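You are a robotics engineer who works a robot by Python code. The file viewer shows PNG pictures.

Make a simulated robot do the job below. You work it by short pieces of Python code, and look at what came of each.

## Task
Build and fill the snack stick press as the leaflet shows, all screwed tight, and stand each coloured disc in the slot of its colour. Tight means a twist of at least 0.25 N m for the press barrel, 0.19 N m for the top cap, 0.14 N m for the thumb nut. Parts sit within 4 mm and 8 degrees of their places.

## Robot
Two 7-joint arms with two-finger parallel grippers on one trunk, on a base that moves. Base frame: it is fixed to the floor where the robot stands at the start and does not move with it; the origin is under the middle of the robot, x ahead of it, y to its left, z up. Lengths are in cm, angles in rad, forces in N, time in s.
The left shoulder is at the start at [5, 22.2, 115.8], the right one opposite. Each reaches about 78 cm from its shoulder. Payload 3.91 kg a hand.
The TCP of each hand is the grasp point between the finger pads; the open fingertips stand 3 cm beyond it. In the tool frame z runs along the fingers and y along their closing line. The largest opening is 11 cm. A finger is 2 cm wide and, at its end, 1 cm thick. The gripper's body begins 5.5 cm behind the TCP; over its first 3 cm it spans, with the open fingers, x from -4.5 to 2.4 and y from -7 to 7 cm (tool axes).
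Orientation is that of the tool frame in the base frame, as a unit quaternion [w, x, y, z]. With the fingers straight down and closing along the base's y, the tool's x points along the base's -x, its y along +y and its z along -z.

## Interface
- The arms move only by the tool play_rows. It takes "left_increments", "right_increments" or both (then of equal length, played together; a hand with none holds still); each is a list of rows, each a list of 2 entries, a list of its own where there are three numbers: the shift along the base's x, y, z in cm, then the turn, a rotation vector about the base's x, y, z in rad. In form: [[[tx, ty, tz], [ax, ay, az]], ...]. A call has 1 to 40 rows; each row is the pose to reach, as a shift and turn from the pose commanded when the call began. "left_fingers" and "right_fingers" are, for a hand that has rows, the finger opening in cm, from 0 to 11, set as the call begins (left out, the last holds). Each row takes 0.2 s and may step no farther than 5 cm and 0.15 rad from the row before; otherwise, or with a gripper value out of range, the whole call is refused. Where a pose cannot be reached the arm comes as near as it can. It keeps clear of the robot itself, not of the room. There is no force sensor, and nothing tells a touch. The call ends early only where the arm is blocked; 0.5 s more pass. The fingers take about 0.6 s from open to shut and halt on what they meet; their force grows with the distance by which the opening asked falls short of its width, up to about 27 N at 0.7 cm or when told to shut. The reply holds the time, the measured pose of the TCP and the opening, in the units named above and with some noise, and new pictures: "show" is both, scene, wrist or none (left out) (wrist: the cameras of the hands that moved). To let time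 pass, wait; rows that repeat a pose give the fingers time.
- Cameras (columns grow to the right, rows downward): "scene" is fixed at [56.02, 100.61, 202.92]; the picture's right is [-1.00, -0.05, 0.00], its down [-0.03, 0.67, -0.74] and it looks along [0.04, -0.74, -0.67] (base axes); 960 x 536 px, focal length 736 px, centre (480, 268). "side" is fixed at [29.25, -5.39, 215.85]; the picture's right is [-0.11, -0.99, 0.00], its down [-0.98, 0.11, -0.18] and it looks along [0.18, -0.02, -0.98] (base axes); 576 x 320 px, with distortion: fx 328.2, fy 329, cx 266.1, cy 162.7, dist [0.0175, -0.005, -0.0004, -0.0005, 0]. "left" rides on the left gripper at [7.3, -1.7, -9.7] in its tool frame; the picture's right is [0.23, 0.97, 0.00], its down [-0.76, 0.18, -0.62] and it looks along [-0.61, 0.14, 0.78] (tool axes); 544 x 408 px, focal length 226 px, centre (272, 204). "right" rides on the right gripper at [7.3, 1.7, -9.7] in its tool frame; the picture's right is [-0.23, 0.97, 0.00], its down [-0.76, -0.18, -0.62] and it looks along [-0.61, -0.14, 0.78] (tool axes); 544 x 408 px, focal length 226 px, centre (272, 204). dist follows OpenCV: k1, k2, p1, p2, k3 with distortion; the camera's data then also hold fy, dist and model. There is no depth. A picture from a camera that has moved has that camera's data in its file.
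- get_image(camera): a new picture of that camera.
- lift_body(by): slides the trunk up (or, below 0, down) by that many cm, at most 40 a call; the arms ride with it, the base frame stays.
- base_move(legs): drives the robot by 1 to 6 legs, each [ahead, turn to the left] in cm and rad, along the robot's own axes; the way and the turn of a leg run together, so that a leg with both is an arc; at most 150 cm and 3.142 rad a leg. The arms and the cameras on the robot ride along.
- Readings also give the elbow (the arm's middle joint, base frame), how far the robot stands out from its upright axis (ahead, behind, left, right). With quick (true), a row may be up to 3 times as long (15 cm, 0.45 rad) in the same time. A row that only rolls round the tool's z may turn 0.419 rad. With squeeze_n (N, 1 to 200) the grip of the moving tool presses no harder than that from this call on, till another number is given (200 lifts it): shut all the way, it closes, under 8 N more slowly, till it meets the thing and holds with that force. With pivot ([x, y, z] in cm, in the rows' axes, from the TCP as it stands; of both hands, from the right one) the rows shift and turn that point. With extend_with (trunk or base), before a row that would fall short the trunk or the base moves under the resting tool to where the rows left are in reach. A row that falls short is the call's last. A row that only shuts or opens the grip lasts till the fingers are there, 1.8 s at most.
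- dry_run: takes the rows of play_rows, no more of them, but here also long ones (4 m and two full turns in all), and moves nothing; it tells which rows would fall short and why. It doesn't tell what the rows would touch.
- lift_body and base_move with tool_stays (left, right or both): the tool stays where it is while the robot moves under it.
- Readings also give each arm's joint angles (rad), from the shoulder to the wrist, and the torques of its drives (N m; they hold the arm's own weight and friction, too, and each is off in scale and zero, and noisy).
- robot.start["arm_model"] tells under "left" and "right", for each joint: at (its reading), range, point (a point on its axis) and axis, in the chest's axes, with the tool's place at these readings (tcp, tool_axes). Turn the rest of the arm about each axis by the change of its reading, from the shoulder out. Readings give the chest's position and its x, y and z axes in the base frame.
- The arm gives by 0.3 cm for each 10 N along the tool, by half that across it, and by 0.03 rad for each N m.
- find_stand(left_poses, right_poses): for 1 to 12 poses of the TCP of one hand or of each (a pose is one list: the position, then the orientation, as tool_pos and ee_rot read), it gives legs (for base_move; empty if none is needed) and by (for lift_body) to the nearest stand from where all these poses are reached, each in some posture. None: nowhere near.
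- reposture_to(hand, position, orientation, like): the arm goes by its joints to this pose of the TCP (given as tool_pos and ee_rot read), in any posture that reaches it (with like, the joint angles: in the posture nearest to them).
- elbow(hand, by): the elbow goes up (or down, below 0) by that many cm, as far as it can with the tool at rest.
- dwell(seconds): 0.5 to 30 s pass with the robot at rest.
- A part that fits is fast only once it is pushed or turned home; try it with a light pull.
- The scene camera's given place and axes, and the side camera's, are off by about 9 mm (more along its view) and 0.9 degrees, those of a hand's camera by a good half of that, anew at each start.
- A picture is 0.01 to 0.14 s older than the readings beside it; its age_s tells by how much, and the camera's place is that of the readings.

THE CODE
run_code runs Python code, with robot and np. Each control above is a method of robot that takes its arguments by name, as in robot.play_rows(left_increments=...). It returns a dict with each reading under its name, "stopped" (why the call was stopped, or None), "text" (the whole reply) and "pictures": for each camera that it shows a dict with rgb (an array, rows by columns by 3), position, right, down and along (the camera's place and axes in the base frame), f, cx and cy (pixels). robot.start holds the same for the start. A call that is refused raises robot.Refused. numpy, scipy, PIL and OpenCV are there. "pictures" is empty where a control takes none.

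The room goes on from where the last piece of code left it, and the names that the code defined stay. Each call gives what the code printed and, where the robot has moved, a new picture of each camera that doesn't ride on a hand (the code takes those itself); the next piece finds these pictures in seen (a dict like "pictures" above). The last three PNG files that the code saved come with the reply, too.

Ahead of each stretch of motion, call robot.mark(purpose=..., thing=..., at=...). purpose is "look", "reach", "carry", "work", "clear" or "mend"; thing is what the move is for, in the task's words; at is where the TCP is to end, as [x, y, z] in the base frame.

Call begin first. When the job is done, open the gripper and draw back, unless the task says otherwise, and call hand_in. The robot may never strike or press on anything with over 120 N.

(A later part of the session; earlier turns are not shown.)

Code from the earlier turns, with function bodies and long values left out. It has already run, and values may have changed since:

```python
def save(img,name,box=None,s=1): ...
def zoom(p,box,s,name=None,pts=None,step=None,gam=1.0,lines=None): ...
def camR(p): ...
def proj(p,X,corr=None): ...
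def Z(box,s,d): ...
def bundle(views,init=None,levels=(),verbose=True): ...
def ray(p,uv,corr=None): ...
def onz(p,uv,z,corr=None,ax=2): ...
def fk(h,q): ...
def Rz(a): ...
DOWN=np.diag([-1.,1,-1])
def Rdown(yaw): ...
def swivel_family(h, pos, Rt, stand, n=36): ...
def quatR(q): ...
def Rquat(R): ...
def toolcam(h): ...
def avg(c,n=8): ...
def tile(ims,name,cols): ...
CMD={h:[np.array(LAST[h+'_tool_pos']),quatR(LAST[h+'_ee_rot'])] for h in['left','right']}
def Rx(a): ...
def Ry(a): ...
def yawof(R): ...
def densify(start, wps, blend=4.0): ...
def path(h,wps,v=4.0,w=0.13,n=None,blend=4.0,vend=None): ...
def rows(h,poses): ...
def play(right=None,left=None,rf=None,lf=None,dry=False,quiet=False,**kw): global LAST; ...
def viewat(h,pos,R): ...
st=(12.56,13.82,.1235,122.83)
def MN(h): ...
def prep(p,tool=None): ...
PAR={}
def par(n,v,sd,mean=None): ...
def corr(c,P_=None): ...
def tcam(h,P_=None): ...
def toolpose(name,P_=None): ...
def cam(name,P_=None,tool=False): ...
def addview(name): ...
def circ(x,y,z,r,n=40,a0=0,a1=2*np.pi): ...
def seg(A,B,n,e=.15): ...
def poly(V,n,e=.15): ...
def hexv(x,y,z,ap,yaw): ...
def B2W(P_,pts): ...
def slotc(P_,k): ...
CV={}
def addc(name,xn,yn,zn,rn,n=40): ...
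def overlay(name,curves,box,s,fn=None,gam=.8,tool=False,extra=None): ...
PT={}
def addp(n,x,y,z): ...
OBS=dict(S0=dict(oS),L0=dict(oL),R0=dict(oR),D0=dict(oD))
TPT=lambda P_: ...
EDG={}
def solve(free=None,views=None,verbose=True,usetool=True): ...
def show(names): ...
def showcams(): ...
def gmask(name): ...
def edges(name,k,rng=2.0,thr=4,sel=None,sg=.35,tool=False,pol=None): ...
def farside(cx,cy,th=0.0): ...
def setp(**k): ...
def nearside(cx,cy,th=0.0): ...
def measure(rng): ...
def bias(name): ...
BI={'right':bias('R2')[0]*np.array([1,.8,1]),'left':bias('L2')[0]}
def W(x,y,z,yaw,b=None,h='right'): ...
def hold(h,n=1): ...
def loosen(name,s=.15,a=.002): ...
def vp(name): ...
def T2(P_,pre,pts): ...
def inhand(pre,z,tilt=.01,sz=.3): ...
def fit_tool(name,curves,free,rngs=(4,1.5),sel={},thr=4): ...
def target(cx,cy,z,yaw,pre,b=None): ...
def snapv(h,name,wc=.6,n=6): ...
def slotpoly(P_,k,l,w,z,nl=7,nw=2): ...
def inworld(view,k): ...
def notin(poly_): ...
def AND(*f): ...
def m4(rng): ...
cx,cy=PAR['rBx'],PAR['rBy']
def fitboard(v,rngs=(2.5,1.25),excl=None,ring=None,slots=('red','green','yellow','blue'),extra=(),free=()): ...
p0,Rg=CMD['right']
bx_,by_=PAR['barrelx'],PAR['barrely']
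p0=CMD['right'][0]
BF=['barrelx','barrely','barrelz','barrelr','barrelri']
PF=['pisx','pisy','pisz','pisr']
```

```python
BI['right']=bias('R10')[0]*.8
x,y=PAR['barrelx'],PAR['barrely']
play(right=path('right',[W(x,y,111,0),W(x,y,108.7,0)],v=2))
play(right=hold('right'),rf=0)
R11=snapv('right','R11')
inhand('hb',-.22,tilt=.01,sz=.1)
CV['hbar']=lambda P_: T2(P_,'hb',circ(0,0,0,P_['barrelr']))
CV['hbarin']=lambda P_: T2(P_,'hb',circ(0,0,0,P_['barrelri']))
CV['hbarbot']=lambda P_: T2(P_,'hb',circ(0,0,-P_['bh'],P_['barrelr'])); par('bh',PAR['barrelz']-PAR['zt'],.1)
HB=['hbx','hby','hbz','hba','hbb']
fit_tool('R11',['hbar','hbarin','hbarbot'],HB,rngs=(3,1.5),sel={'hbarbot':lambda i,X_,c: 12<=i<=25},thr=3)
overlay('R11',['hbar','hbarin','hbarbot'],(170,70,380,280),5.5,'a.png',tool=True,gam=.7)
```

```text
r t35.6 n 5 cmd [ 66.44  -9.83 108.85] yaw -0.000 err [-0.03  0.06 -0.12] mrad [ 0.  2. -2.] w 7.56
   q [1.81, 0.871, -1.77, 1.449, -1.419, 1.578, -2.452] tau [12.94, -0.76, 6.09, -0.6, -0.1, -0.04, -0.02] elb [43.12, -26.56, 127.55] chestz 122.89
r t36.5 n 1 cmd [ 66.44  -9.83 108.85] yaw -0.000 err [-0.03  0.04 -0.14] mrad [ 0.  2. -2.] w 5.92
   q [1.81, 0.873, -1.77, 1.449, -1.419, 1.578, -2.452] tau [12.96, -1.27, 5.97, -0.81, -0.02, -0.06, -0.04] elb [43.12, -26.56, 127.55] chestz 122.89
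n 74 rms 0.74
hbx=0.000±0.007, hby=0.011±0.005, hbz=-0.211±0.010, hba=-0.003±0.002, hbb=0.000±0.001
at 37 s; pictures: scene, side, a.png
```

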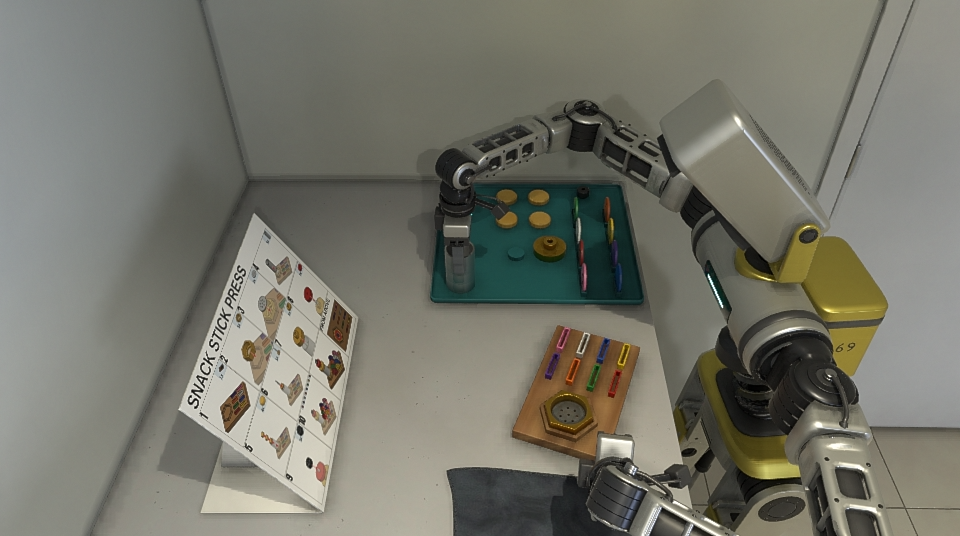

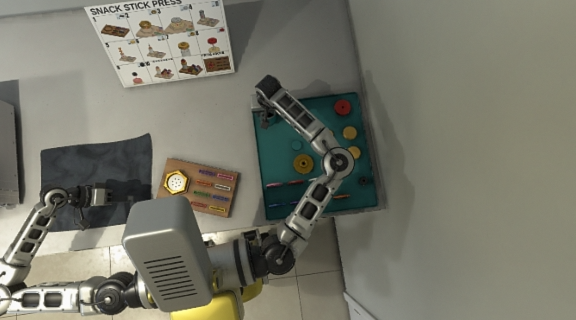

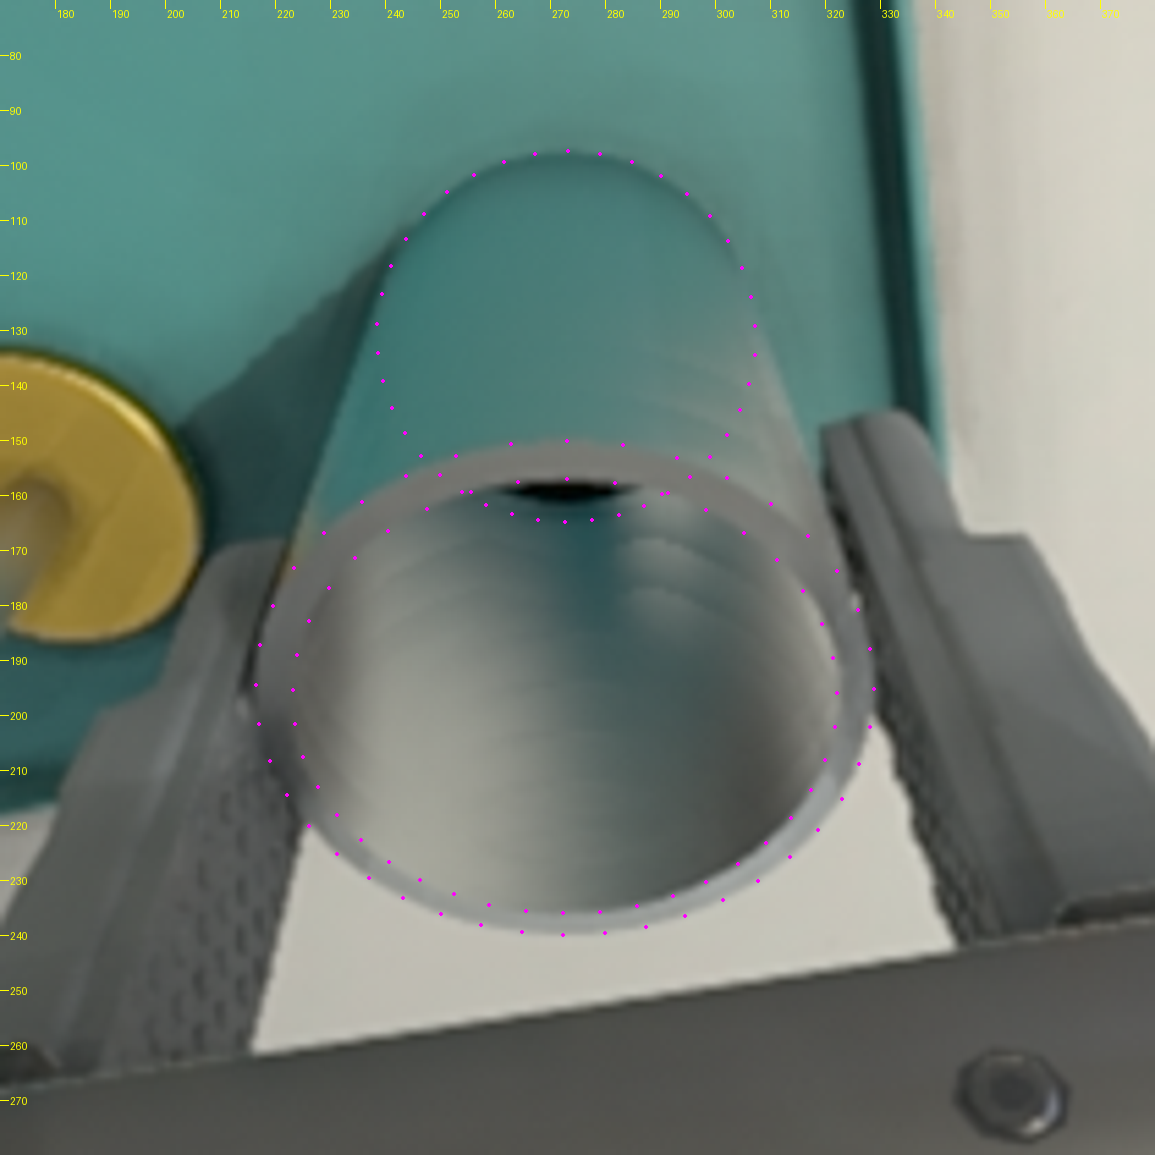

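```python
BI['right']=np.array([-.03,.01,-.03]); BI['left']=np.array([-.05,.1,.1])
print([np.round(bias(v)[0],2) for v in['L2','L4','L5','L6','L9']])
RLh=Rz(-0.1)@Rx(-np.radians(52))@DOWN
tip=B2W(PAR,[-6.37,3.7,102.0]); print(tip)
def Lhold(z): return (np.array([tip[0],tip[1],z])-3*RLh[:,2]-BI['left'],RLh)
cx,cy=PAR['rBx'],PAR['rBy']; p0=CMD['right'][0]
pr=path('right',[W(p0[0],p0[1],116.5,0,4),target(cx,cy,116.5,1.35,'hb',2.5),target(cx,cy,113.6,1.35,'hb')],v=3.2,w=.11)
pl=path('left',[Lhold(104.5)+(2,),Lhold(102.6),Lhold(101.8)],v=1.2)
print(len(pr),len(pl),pl[-1][0]); print(play(right=pr,left=pl,dry=True))
for x in swivel_family('left',pl[-1][0],RLh,st)[:5]: print(x[0],x[1],x[2],round(x[3],2),x[4],round(x[5],2))
```

```text
[array([-0.03,  0.14,  0.13]), array([-0.02,  0.04,  0.08]), array([-0.03,  0.02,  0.12]), array([-0.03,  0.1 ,  0.14]), array([-0.01,  0.09,  0.13])]
[ 41.01  30.01 102.  ]
18 11 [ 41.3   32.26 103.55]
every row is in reach
-30 [ 0.32  0.96 -0.35  2.17 -1.27  1.41 -2.57] [ 19.06  61.23 106.73] 0.34 4 0.0
-15 [ 0.55  1.16 -0.69  2.17 -1.13  1.19 -2.66] [ 19.55  64.08 112.56] 0.34 4 0.0
0 [ 1.13  1.28 -1.36  2.17 -0.96  0.99 -2.79] [ 20.73  65.44 118.81] 0.34 4 0.0
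15 [ 1.87  1.23 -2.2   2.17 -0.71  0.82 -2.99] [ 22.51  65.21 125.07] 0.34 4 0.0
30 [ 2.23  1.06 -2.66  2.17 -0.38  0.69  3.  ] [ 24.77  63.41 130.9 ] -0.1 3 0.0
at 37 s; pictures: scene, side
```

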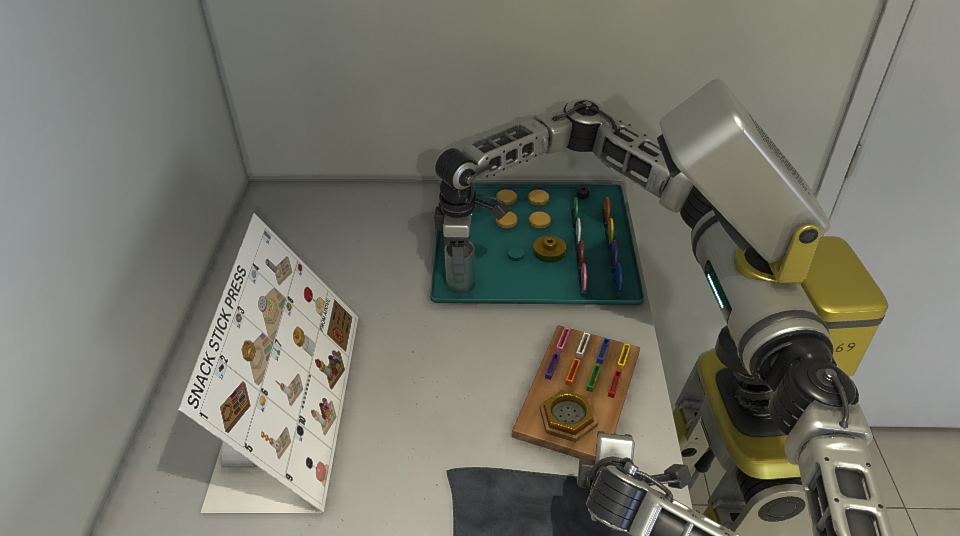

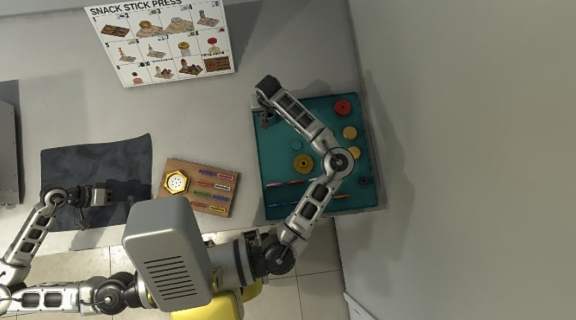

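```python
robot.mark(purpose='carry',thing='press barrel',at=[cx,cy,111.4])
pl=path('left',[Lhold(104.5)+(2,),Lhold(102.6),Lhold(101.8)],n=18)
play(right=pr,left=pl)
R12=snapv('right','R12'); L12=snapv('left','L12',0)
fit_tool('R12',['hbar','hbarin','hbarbot'],HB,rngs=(3,1.5),sel={'hbarbot':lambda i,X_,c: 12<=i<=25},thr=3)
CV['hbarbot12']=inworld('R12','hbarbot'); CV['hbar12']=inworld('R12','hbar')
overlay('R12',['hbarbot12','ringB','ringBin','board','so_green','so_orange'],(130,0,420,250),4.8,'a.png',gam=.8); overlay('L12',['hbarbot12','hbar12','ringB','ringBin','board'],(0,0,360,280),4,'b.png')
```

```text
r t40.5 n 18 cmd [ 45.89  24.47 113.63] yaw 1.350 err [ 0.04 -0.04  0.08] mrad [ 4.  1. -0.] w 5.92
   q [1.871, 0.072, -1.55, 1.672, -1.269, 1.58, -2.763] tau [12.01, 1.99, 5.97, -1.36, -0.18, -0.1, 0.0] elb [48.82, -4.24, 131.79] chestz 122.87
l t40.5 n 18 cmd [ 41.3   32.26 103.55] yaw -0.100 err [0.09 0.22 0.4 ] mrad [-1.  0. -5.] w 0.01
   q [1.574, 1.281, -1.847, 2.166, -0.826, 0.904, -2.889] tau [4.17, 0.04, 3.37, 0.99, -0.34, 0.01, -0.12] elb [21.92, 65.31, 122.41] chestz 122.87
n 75 rms 0.69
hbx=0.003±0.007, hby=0.014±0.005, hbz=-0.220±0.010, hba=-0.005±0.002, hbb=-0.002±0.001
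at 40 s; pictures: scene, side, a.png, b.png
```

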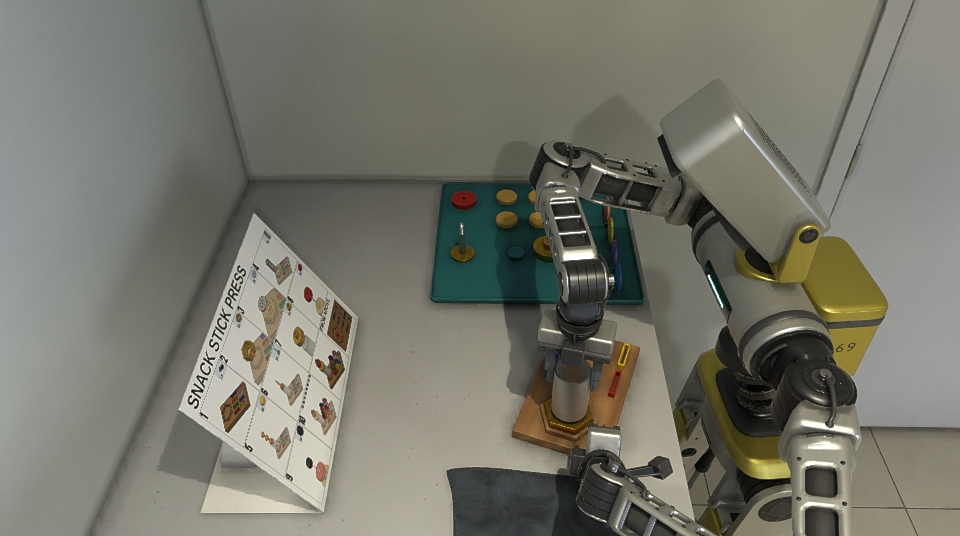

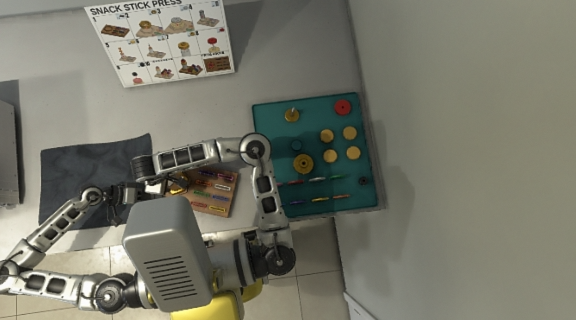

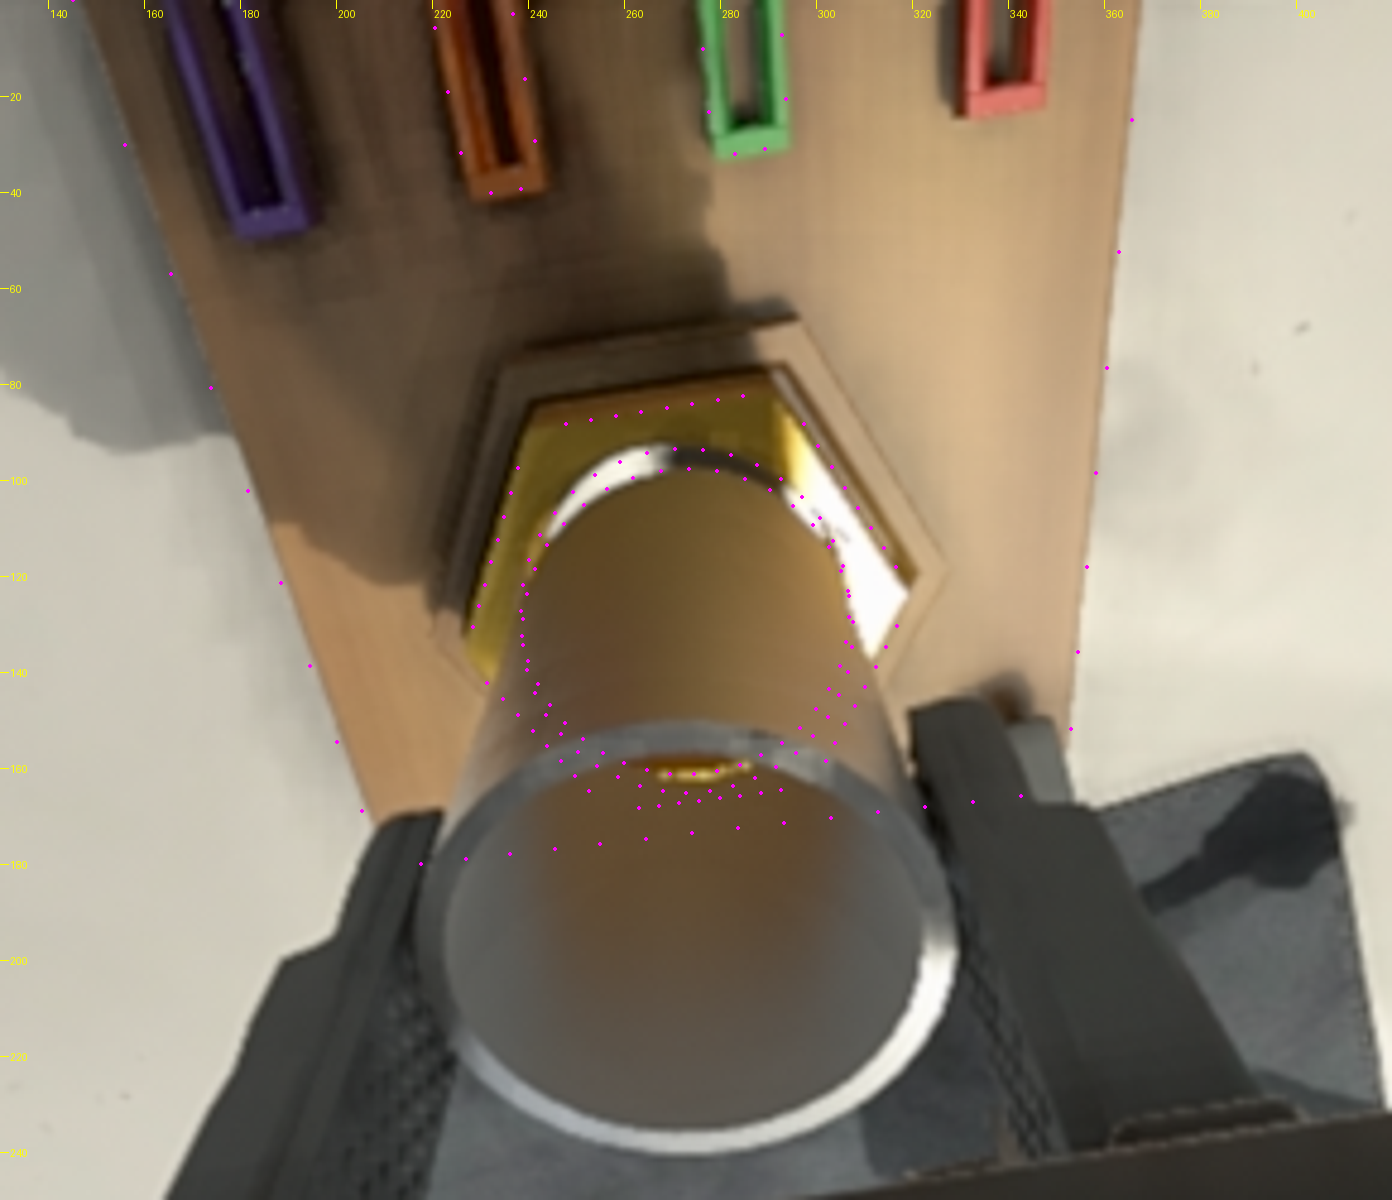

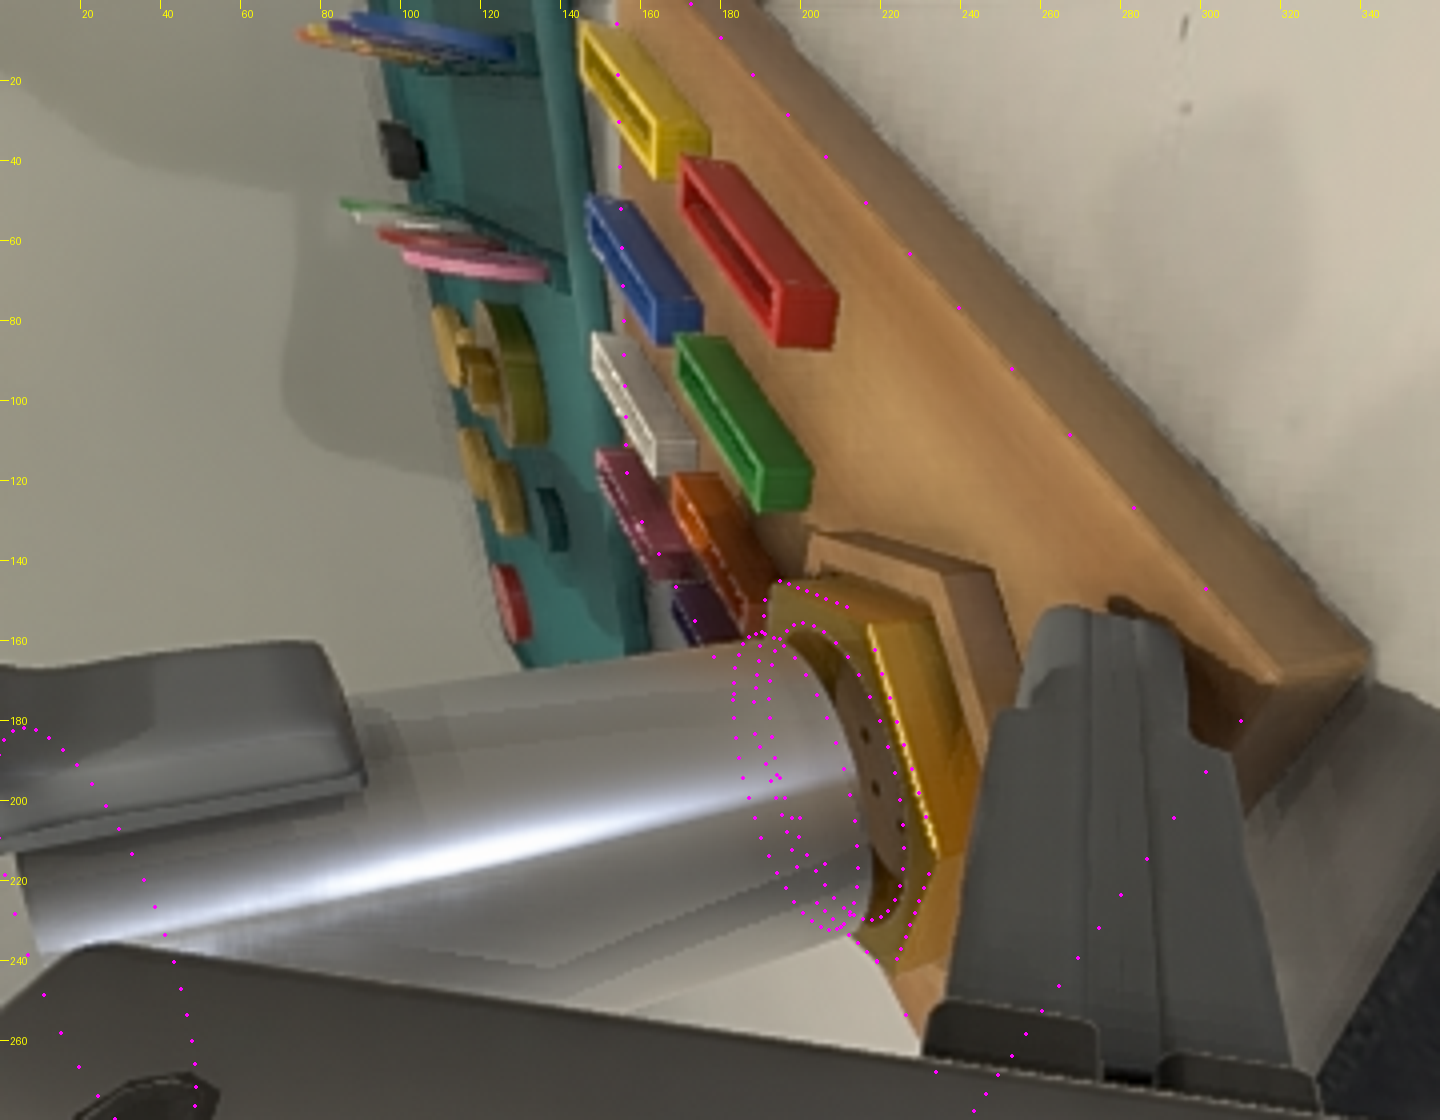

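```python
def silh(view,fn,n=10):
    # fn(P_)->(A,B,r): axis ends in the world
    def f(P_):
        A,B,r=fn(P_); c=cam(view,P_)['position']; u=(B-A)/np.linalg.norm(B-A); d=c-A; d=d-u*(d@u); D=np.linalg.norm(d); d/=D; e=np.cross(u,d)
        co=r/D; si=np.sqrt(1-co*co)
        return np.concatenate([seg(A+r*(co*d+s*si*e),B+r*(co*d+s*si*e),n,.05) for s in(-1,1)])
    return f
def heldaxis(view,pre,z0,z1,r):
    def f(P_):
        t,Rt=toolpose(view,P_); q=T2(P_,pre,[[0,0,z0],[0,0,z1]])@Rt.T+t; return q[0],q[1],P_[r]
    return f
CV['hbarsil12']=silh('L12',heldaxis('R12','hb',-4,-9.3,'barrelr'))
barR=[(215,190),(238,115),(255,97),(272,93),(292,97),(308,115),(332,195),(300,240),(245,240)]
barL=[(0,155),(185,157),(200,160),(218,200),(216,235),(0,280)]
fitboard('R12',excl=barR,ring=lambda i,X_,c: 24<=i<40,slots=('red','green','orange','purple'))
loosen('L12',.1,.003)
fitboard('L12',excl=barL,ring=lambda i,X_,c: 8<=i<16 or 24<=i<40,slots=('red','green','yellow','blue'),extra=[('ringBin',lambda i,X_,c: 12<=i<26)])
for rng in(2,1.25):
    edges('R12','hbarbot12',rng=rng,sel=lambda i,X_,c: 13<=i<=25,thr=6); edges('R12','hbar12',rng=rng,sel=lambda i,X_,c: i<8 or i>32)
    edges('R12','ringBin',rng=rng,sel=lambda i,X_,c: 24<=i<=32,thr=6)
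    edges('L12','hbarbot12',rng=rng,sel=nearside('rBx','rBy',.3),thr=6); edges('L12','hbarsil12',rng=rng,thr=6)
    solve(free=vp('R12')+vp('L12')+HB+['bh'],views=['R12','L12'])
show(HB+['bh']); print(bias('R12'),bias('L12'))
t,Rt=toolpose('R12'); bb=t+Rt@T2(PAR,'hb',[0,0,-PAR['bh']]); print('barrel bottom',bb,'top',t+Rt@T2(PAR,'hb',[0,0,0]),'ring',cx,cy)
overlay('R12',list(EDG['R12']),(200,50,350,170),9,'a.png',gam=.8); overlay('L12',list(EDG['L12']),(120,125,270,260),9,'b.png')
```

```text
R12/so_red:1.6 R12/si_red:1.2 R12/so_green:0.9 R12/si_green:0.9 R12/so_orange:0.7 R12/si_orange:1.8 R12/so_purple:0.4 R12/si_purple:1.0 R12/board:1.7 R12/ringB:2.5
L12/board:1.0 L12/so_red:1.3 L12/so_green:0.9 L12/so_yellow:1.4 L12/so_blue:1.0 L12/ringB:1.4 L12/ringBin:1.7
R12/so_red:1.6 R12/si_red:1.5 R12/so_green:0.7 R12/si_green:1.0 R12/so_orange:0.7 R12/si_orange:1.8 R12/so_purple:0.3 R12/si_purple:1.1 R12/board:1.7 R12/ringB:2.4 R12/hbarbot12:0.9 R12/hbar12:0.3 R12/ringBin:2.4 L12/board:1.1 L12/so_red:1.3 L12/so_green:0.9 L12/so_yellow:1.4 L12/so_blue:1.0 L12/ringB:1.3 L12/ringBin:1.6 L12/hbarbot12:2.2 L12/hbarsil12:0.5
R12/so_red:1.6 R12/si_red:1.5 R12/so_green:0.7 R12/si_green:1.0 R12/so_orange:0.7 R12/si_orange:1.8 R12/so_purple:0.3 R12/si_purple:1.0 R12/board:1.7 R12/ringB:2.5 R12/hbarbot12:0.9 R12/hbar12:0.3 R12/ringBin:1.4 L12/board:1.0 L12/so_red:1.3 L12/so_green:0.9 L12/so_yellow:1.4 L12/so_blue:1.0 L12/ringB:1.4 L12/ringBin:1.6 L12/hbarsil12:0.5
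hbx=-0.053±0.044, hby=0.020±0.014, hbz=-0.194±0.029, hba=-0.004±0.002, hbb=0.002±0.005, bh=9.450±0.070
(array([-0.05, -0.06,  0.03]), array([ 0., -0.,  0.])) (array([ 0.11, -0.11,  0.38]), array([-0.  , -0.  , -0.01]))
barrel bottom [ 45.8   24.49 104.4 ] top [ 45.83  24.47 113.85] ring 45.84597098413582 24.485503847741573
at 40 s; pictures: a.png, b.png
```

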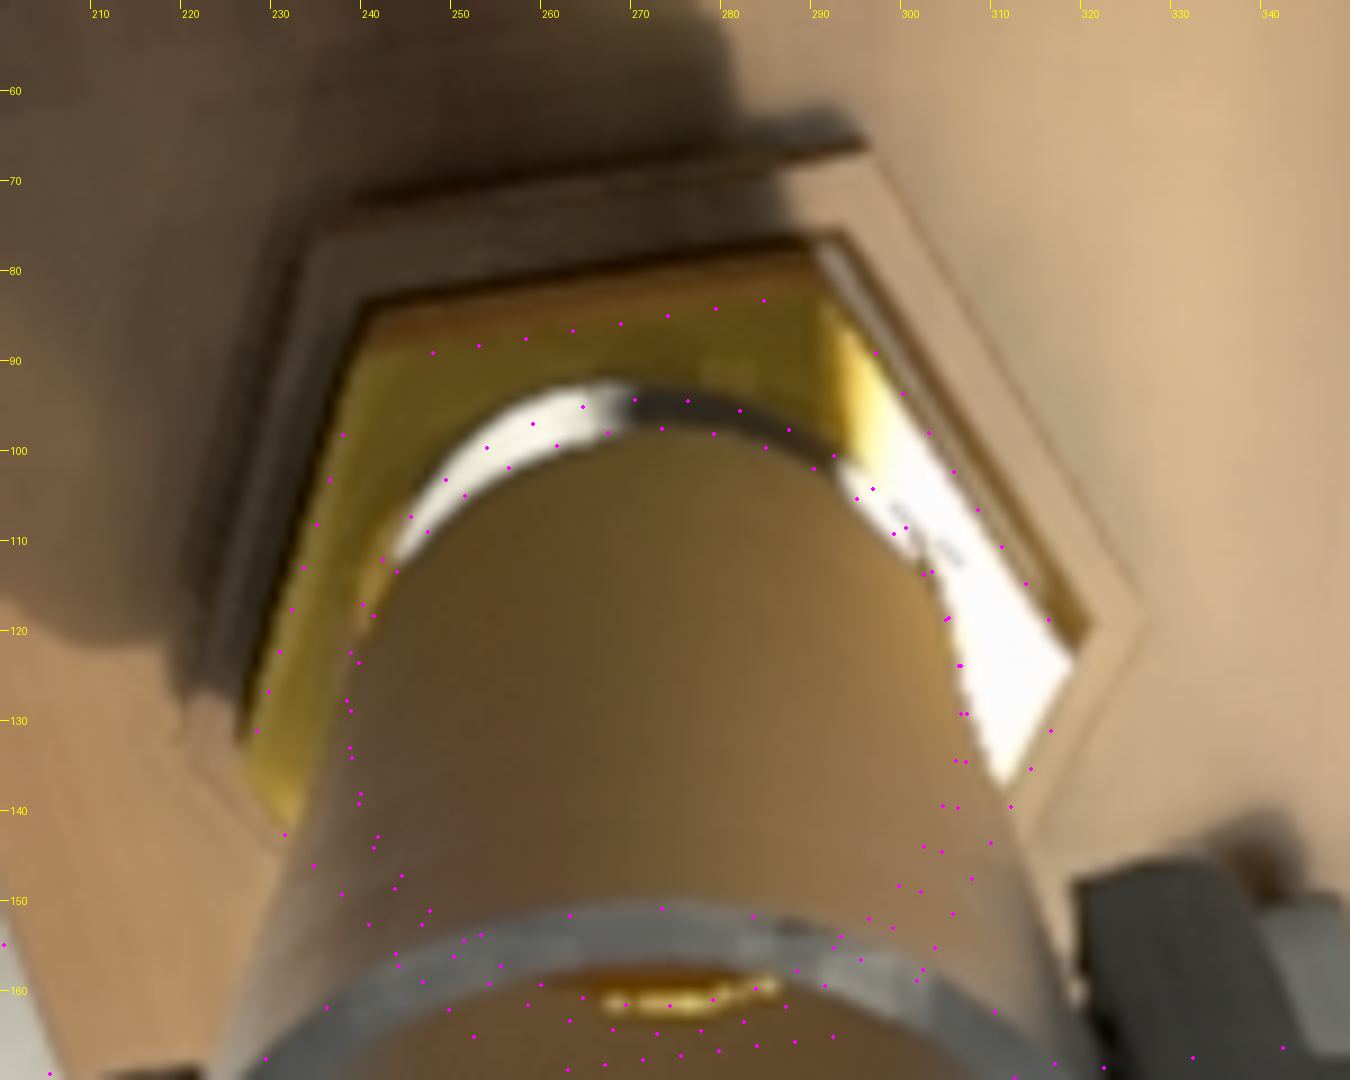

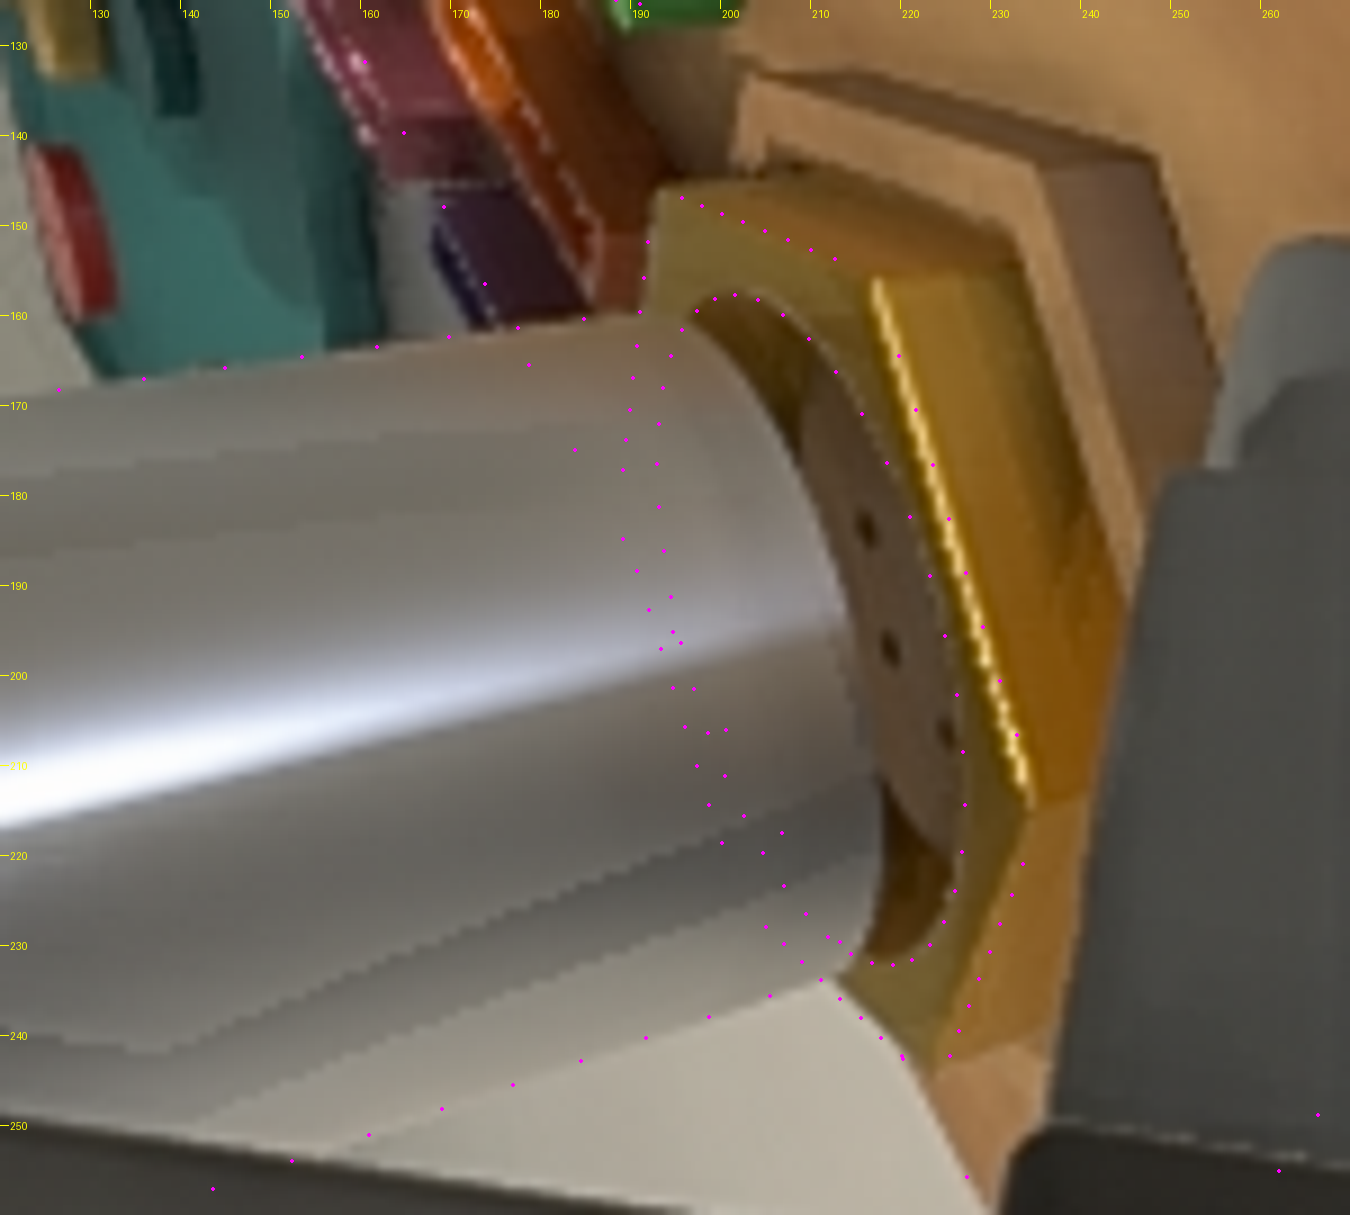

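```python
par('rCx',cx+.05,.2); par('rCy',cy-.1,.2); par('rCz',103.58,.1); par('rCyaw',PAR['rByaw'],.03)
CV['ringC']=lambda P_: poly(hexv(P_['rCx'],P_['rCy'],P_['rCz'],P_['rap'],P_['rCyaw']),8)
CV['ringCin']=lambda P_: circ(P_['rCx'],P_['rCy'],P_['rCz'],P_['rin'],80)
for v in('R12','L12'): EDG[v].pop('ringB',None); EDG[v].pop('ringBin',None)
par('bh',9.65,.2)
RC=['rCx','rCy','rCz','rCyaw']
for rng in(2,1.25):
    edges('R12','ringC',rng=rng,sel=lambda i,X_,c: 16<=i<48 and notin(barR)(i,X_,c),thr=4)
    edges('R12','ringCin',rng=1.25,sel=lambda i,X_,c: 54<=i<=70,thr=6)
    edges('L12','ringC',rng=rng,sel=lambda i,X_,c: (i<12 or 24<=i<36) and notin(barL)(i,X_,c),thr=3)
    edges('L12','ringCin',rng=rng,sel=lambda i,X_,c: notin(barL)(i,X_,c),thr=5)
    edges('R12','hbarbot12',rng=1.25,sel=lambda i,X_,c: 13<=i<=25,thr=6)
    edges('L12','hbarbot12',rng=rng,sel=nearside('rBx','rBy',.3),thr=5); edges('L12','hbarsil12',rng=rng,thr=6)
    solve(free=vp('R12')+vp('L12')+HB+['bh']+RC,views=['R12','L12'],verbose=False)
solve(verbose=False); showcams(); solve(free=vp('R12')+vp('L12')+HB+['bh']+RC,views=['R12','L12'])
show(HB+['bh']+RC+['rBx','rBy','rBz','bx','by','byaw','zb','zt','barrelr','rin']); print(bias('R12'),bias('L12'))
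t,Rt=toolpose('R12'); bb=t+Rt@T2(PAR,'hb',[0,0,-PAR['bh']]); print('barrel bottom',bb,'top',t+Rt@T2(PAR,'hb',[0,0,0]))
overlay('R12',list(EDG['R12']),(200,20,370,170),8,'a.png',gam=.8); overlay('L12',list(EDG['L12']),(120,125,270,260),9,'b.png')
```

```text
scene [ 0.16 -0.02 -0.28] [ 0.35 -0.49  0.35] sd [0.14 0.13 0.14]
side [ 0.06  0.24 -0.8 ] [-0.03 -0.16 -0.5 ] sd [0.27 0.35 0.11]
left [ 0.   -0.07  1.51] [-0.38 -0.51 -0.15] sd [0.01 0.02 0.04]
right [0.   0.09 0.18] [ 0.12 -0.1  -0.05] sd [0.01 0.02 0.04]
R12/so_red:0.6 R12/si_red:1.0 R12/so_green:0.7 R12/si_green:0.7 R12/so_orange:0.5 R12/si_orange:2.1 R12/so_purple:0.2 R12/si_purple:1.1 R12/board:0.5 R12/hbarbot12:0.8 R12/hbar12:0.3 R12/ringC:1.6 R12/ringCin:1.8 L12/board:0.9 L12/so_red:1.1 L12/so_green:0.9 L12/so_yellow:1.5 L12/so_blue:1.0 L12/hbarsil12:0.5 L12/ringC:1.3 L12/ringCin:1.3 L12/hbarbot12:0.2
hbx=-0.068±0.042, hby=0.016±0.014, hbz=-0.172±0.027, hba=-0.003±0.002, hbb=-0.001±0.005, bh=9.579±0.038, rCx=45.956±0.011, rCy=24.401±0.010, rCz=103.561±0.022, rCyaw=-0.321±0.006, rBx=45.866±0.026, rBy=24.489±0.019, rBz=103.611±0.032, bx=45.866±0.025, by=24.505±0.020, byaw=-0.322±0.001, zb=101.326±0.030, zt=99.551±0.037, barrelr=2.937±0.007, rin=3.012±0.004
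(array([ 0.  , -0.05,  0.08]), array([ 0., -0., -0.])) (array([ 0.15, -0.04,  0.41]), array([-0.  , -0.  , -0.01]))
barrel bottom [ 45.86  24.54 104.3 ] top [ 45.89  24.49 113.88]
at 40 s; pictures: a.png, b.png
```

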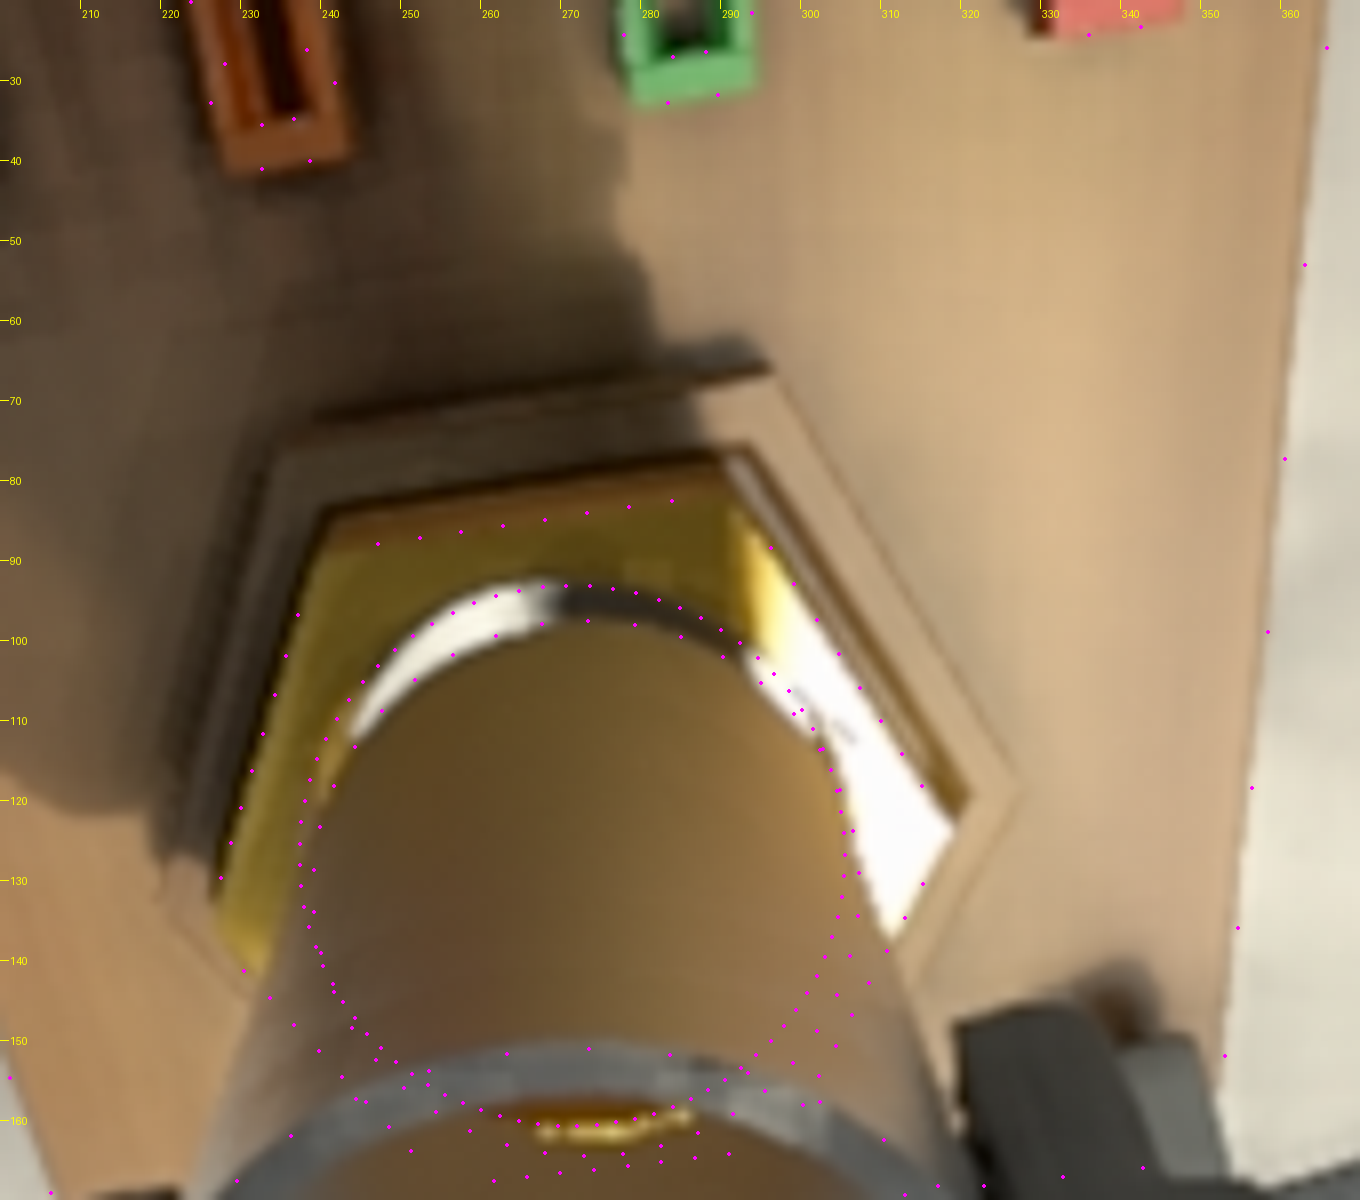

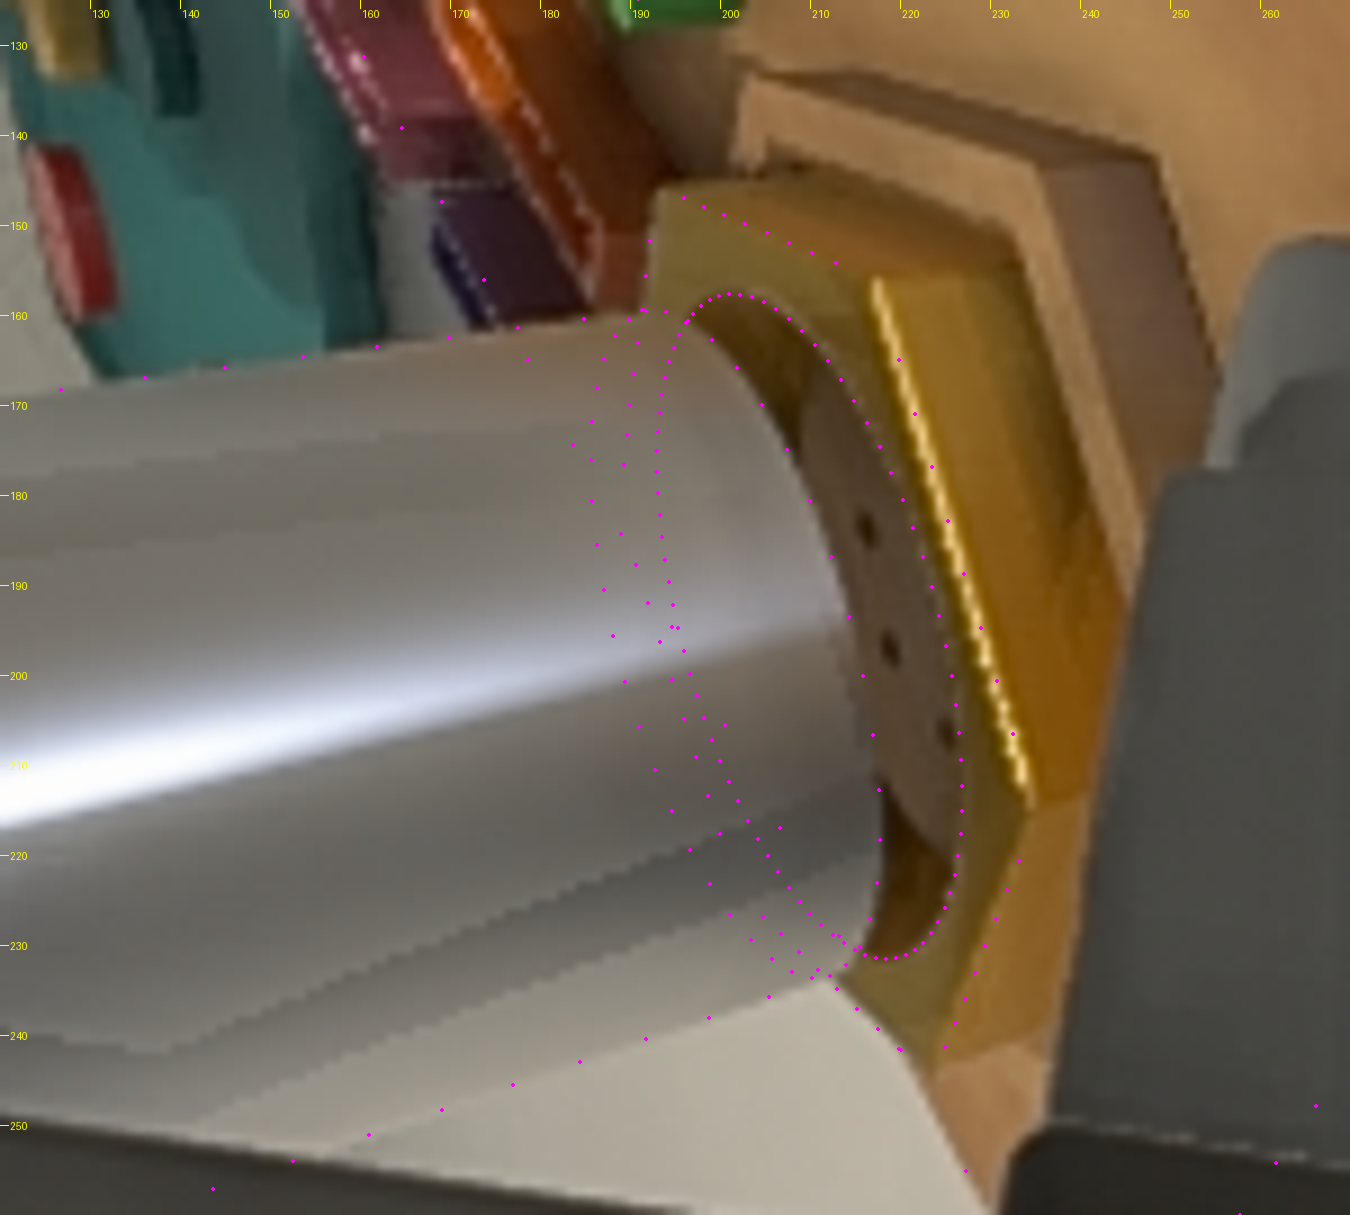

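```python
p0,Rg=CMD['right']; p0=p0.copy()
robot.mark(purpose='work',thing='press barrel',at=[45.95,24.4,111.4])
play(right=path('right',[(p0+[.08,-.11,-.35],Rg),(p0+[.08,-.11,-1.25],Rg)],n=4,blend=0))
L13=snapv('left','L13',0); zoom(L13,(0,100,270,260),5,'b.png')
```

```text
r t41.4 n 4 cmd [ 45.97  24.36 112.38] yaw 1.350 err [0.08 0.06 0.5 ] mrad [-1. -8. -2.] w 5.92
   q [1.859, 0.073, -1.564, 1.684, -1.29, 1.567, -2.756] tau [8.72, 0.86, 2.39, -0.69, -0.25, -0.26, 0.05] elb [48.63, -4.33, 131.26] chestz 122.86
at 41 s; pictures: scene, side, b.png
```

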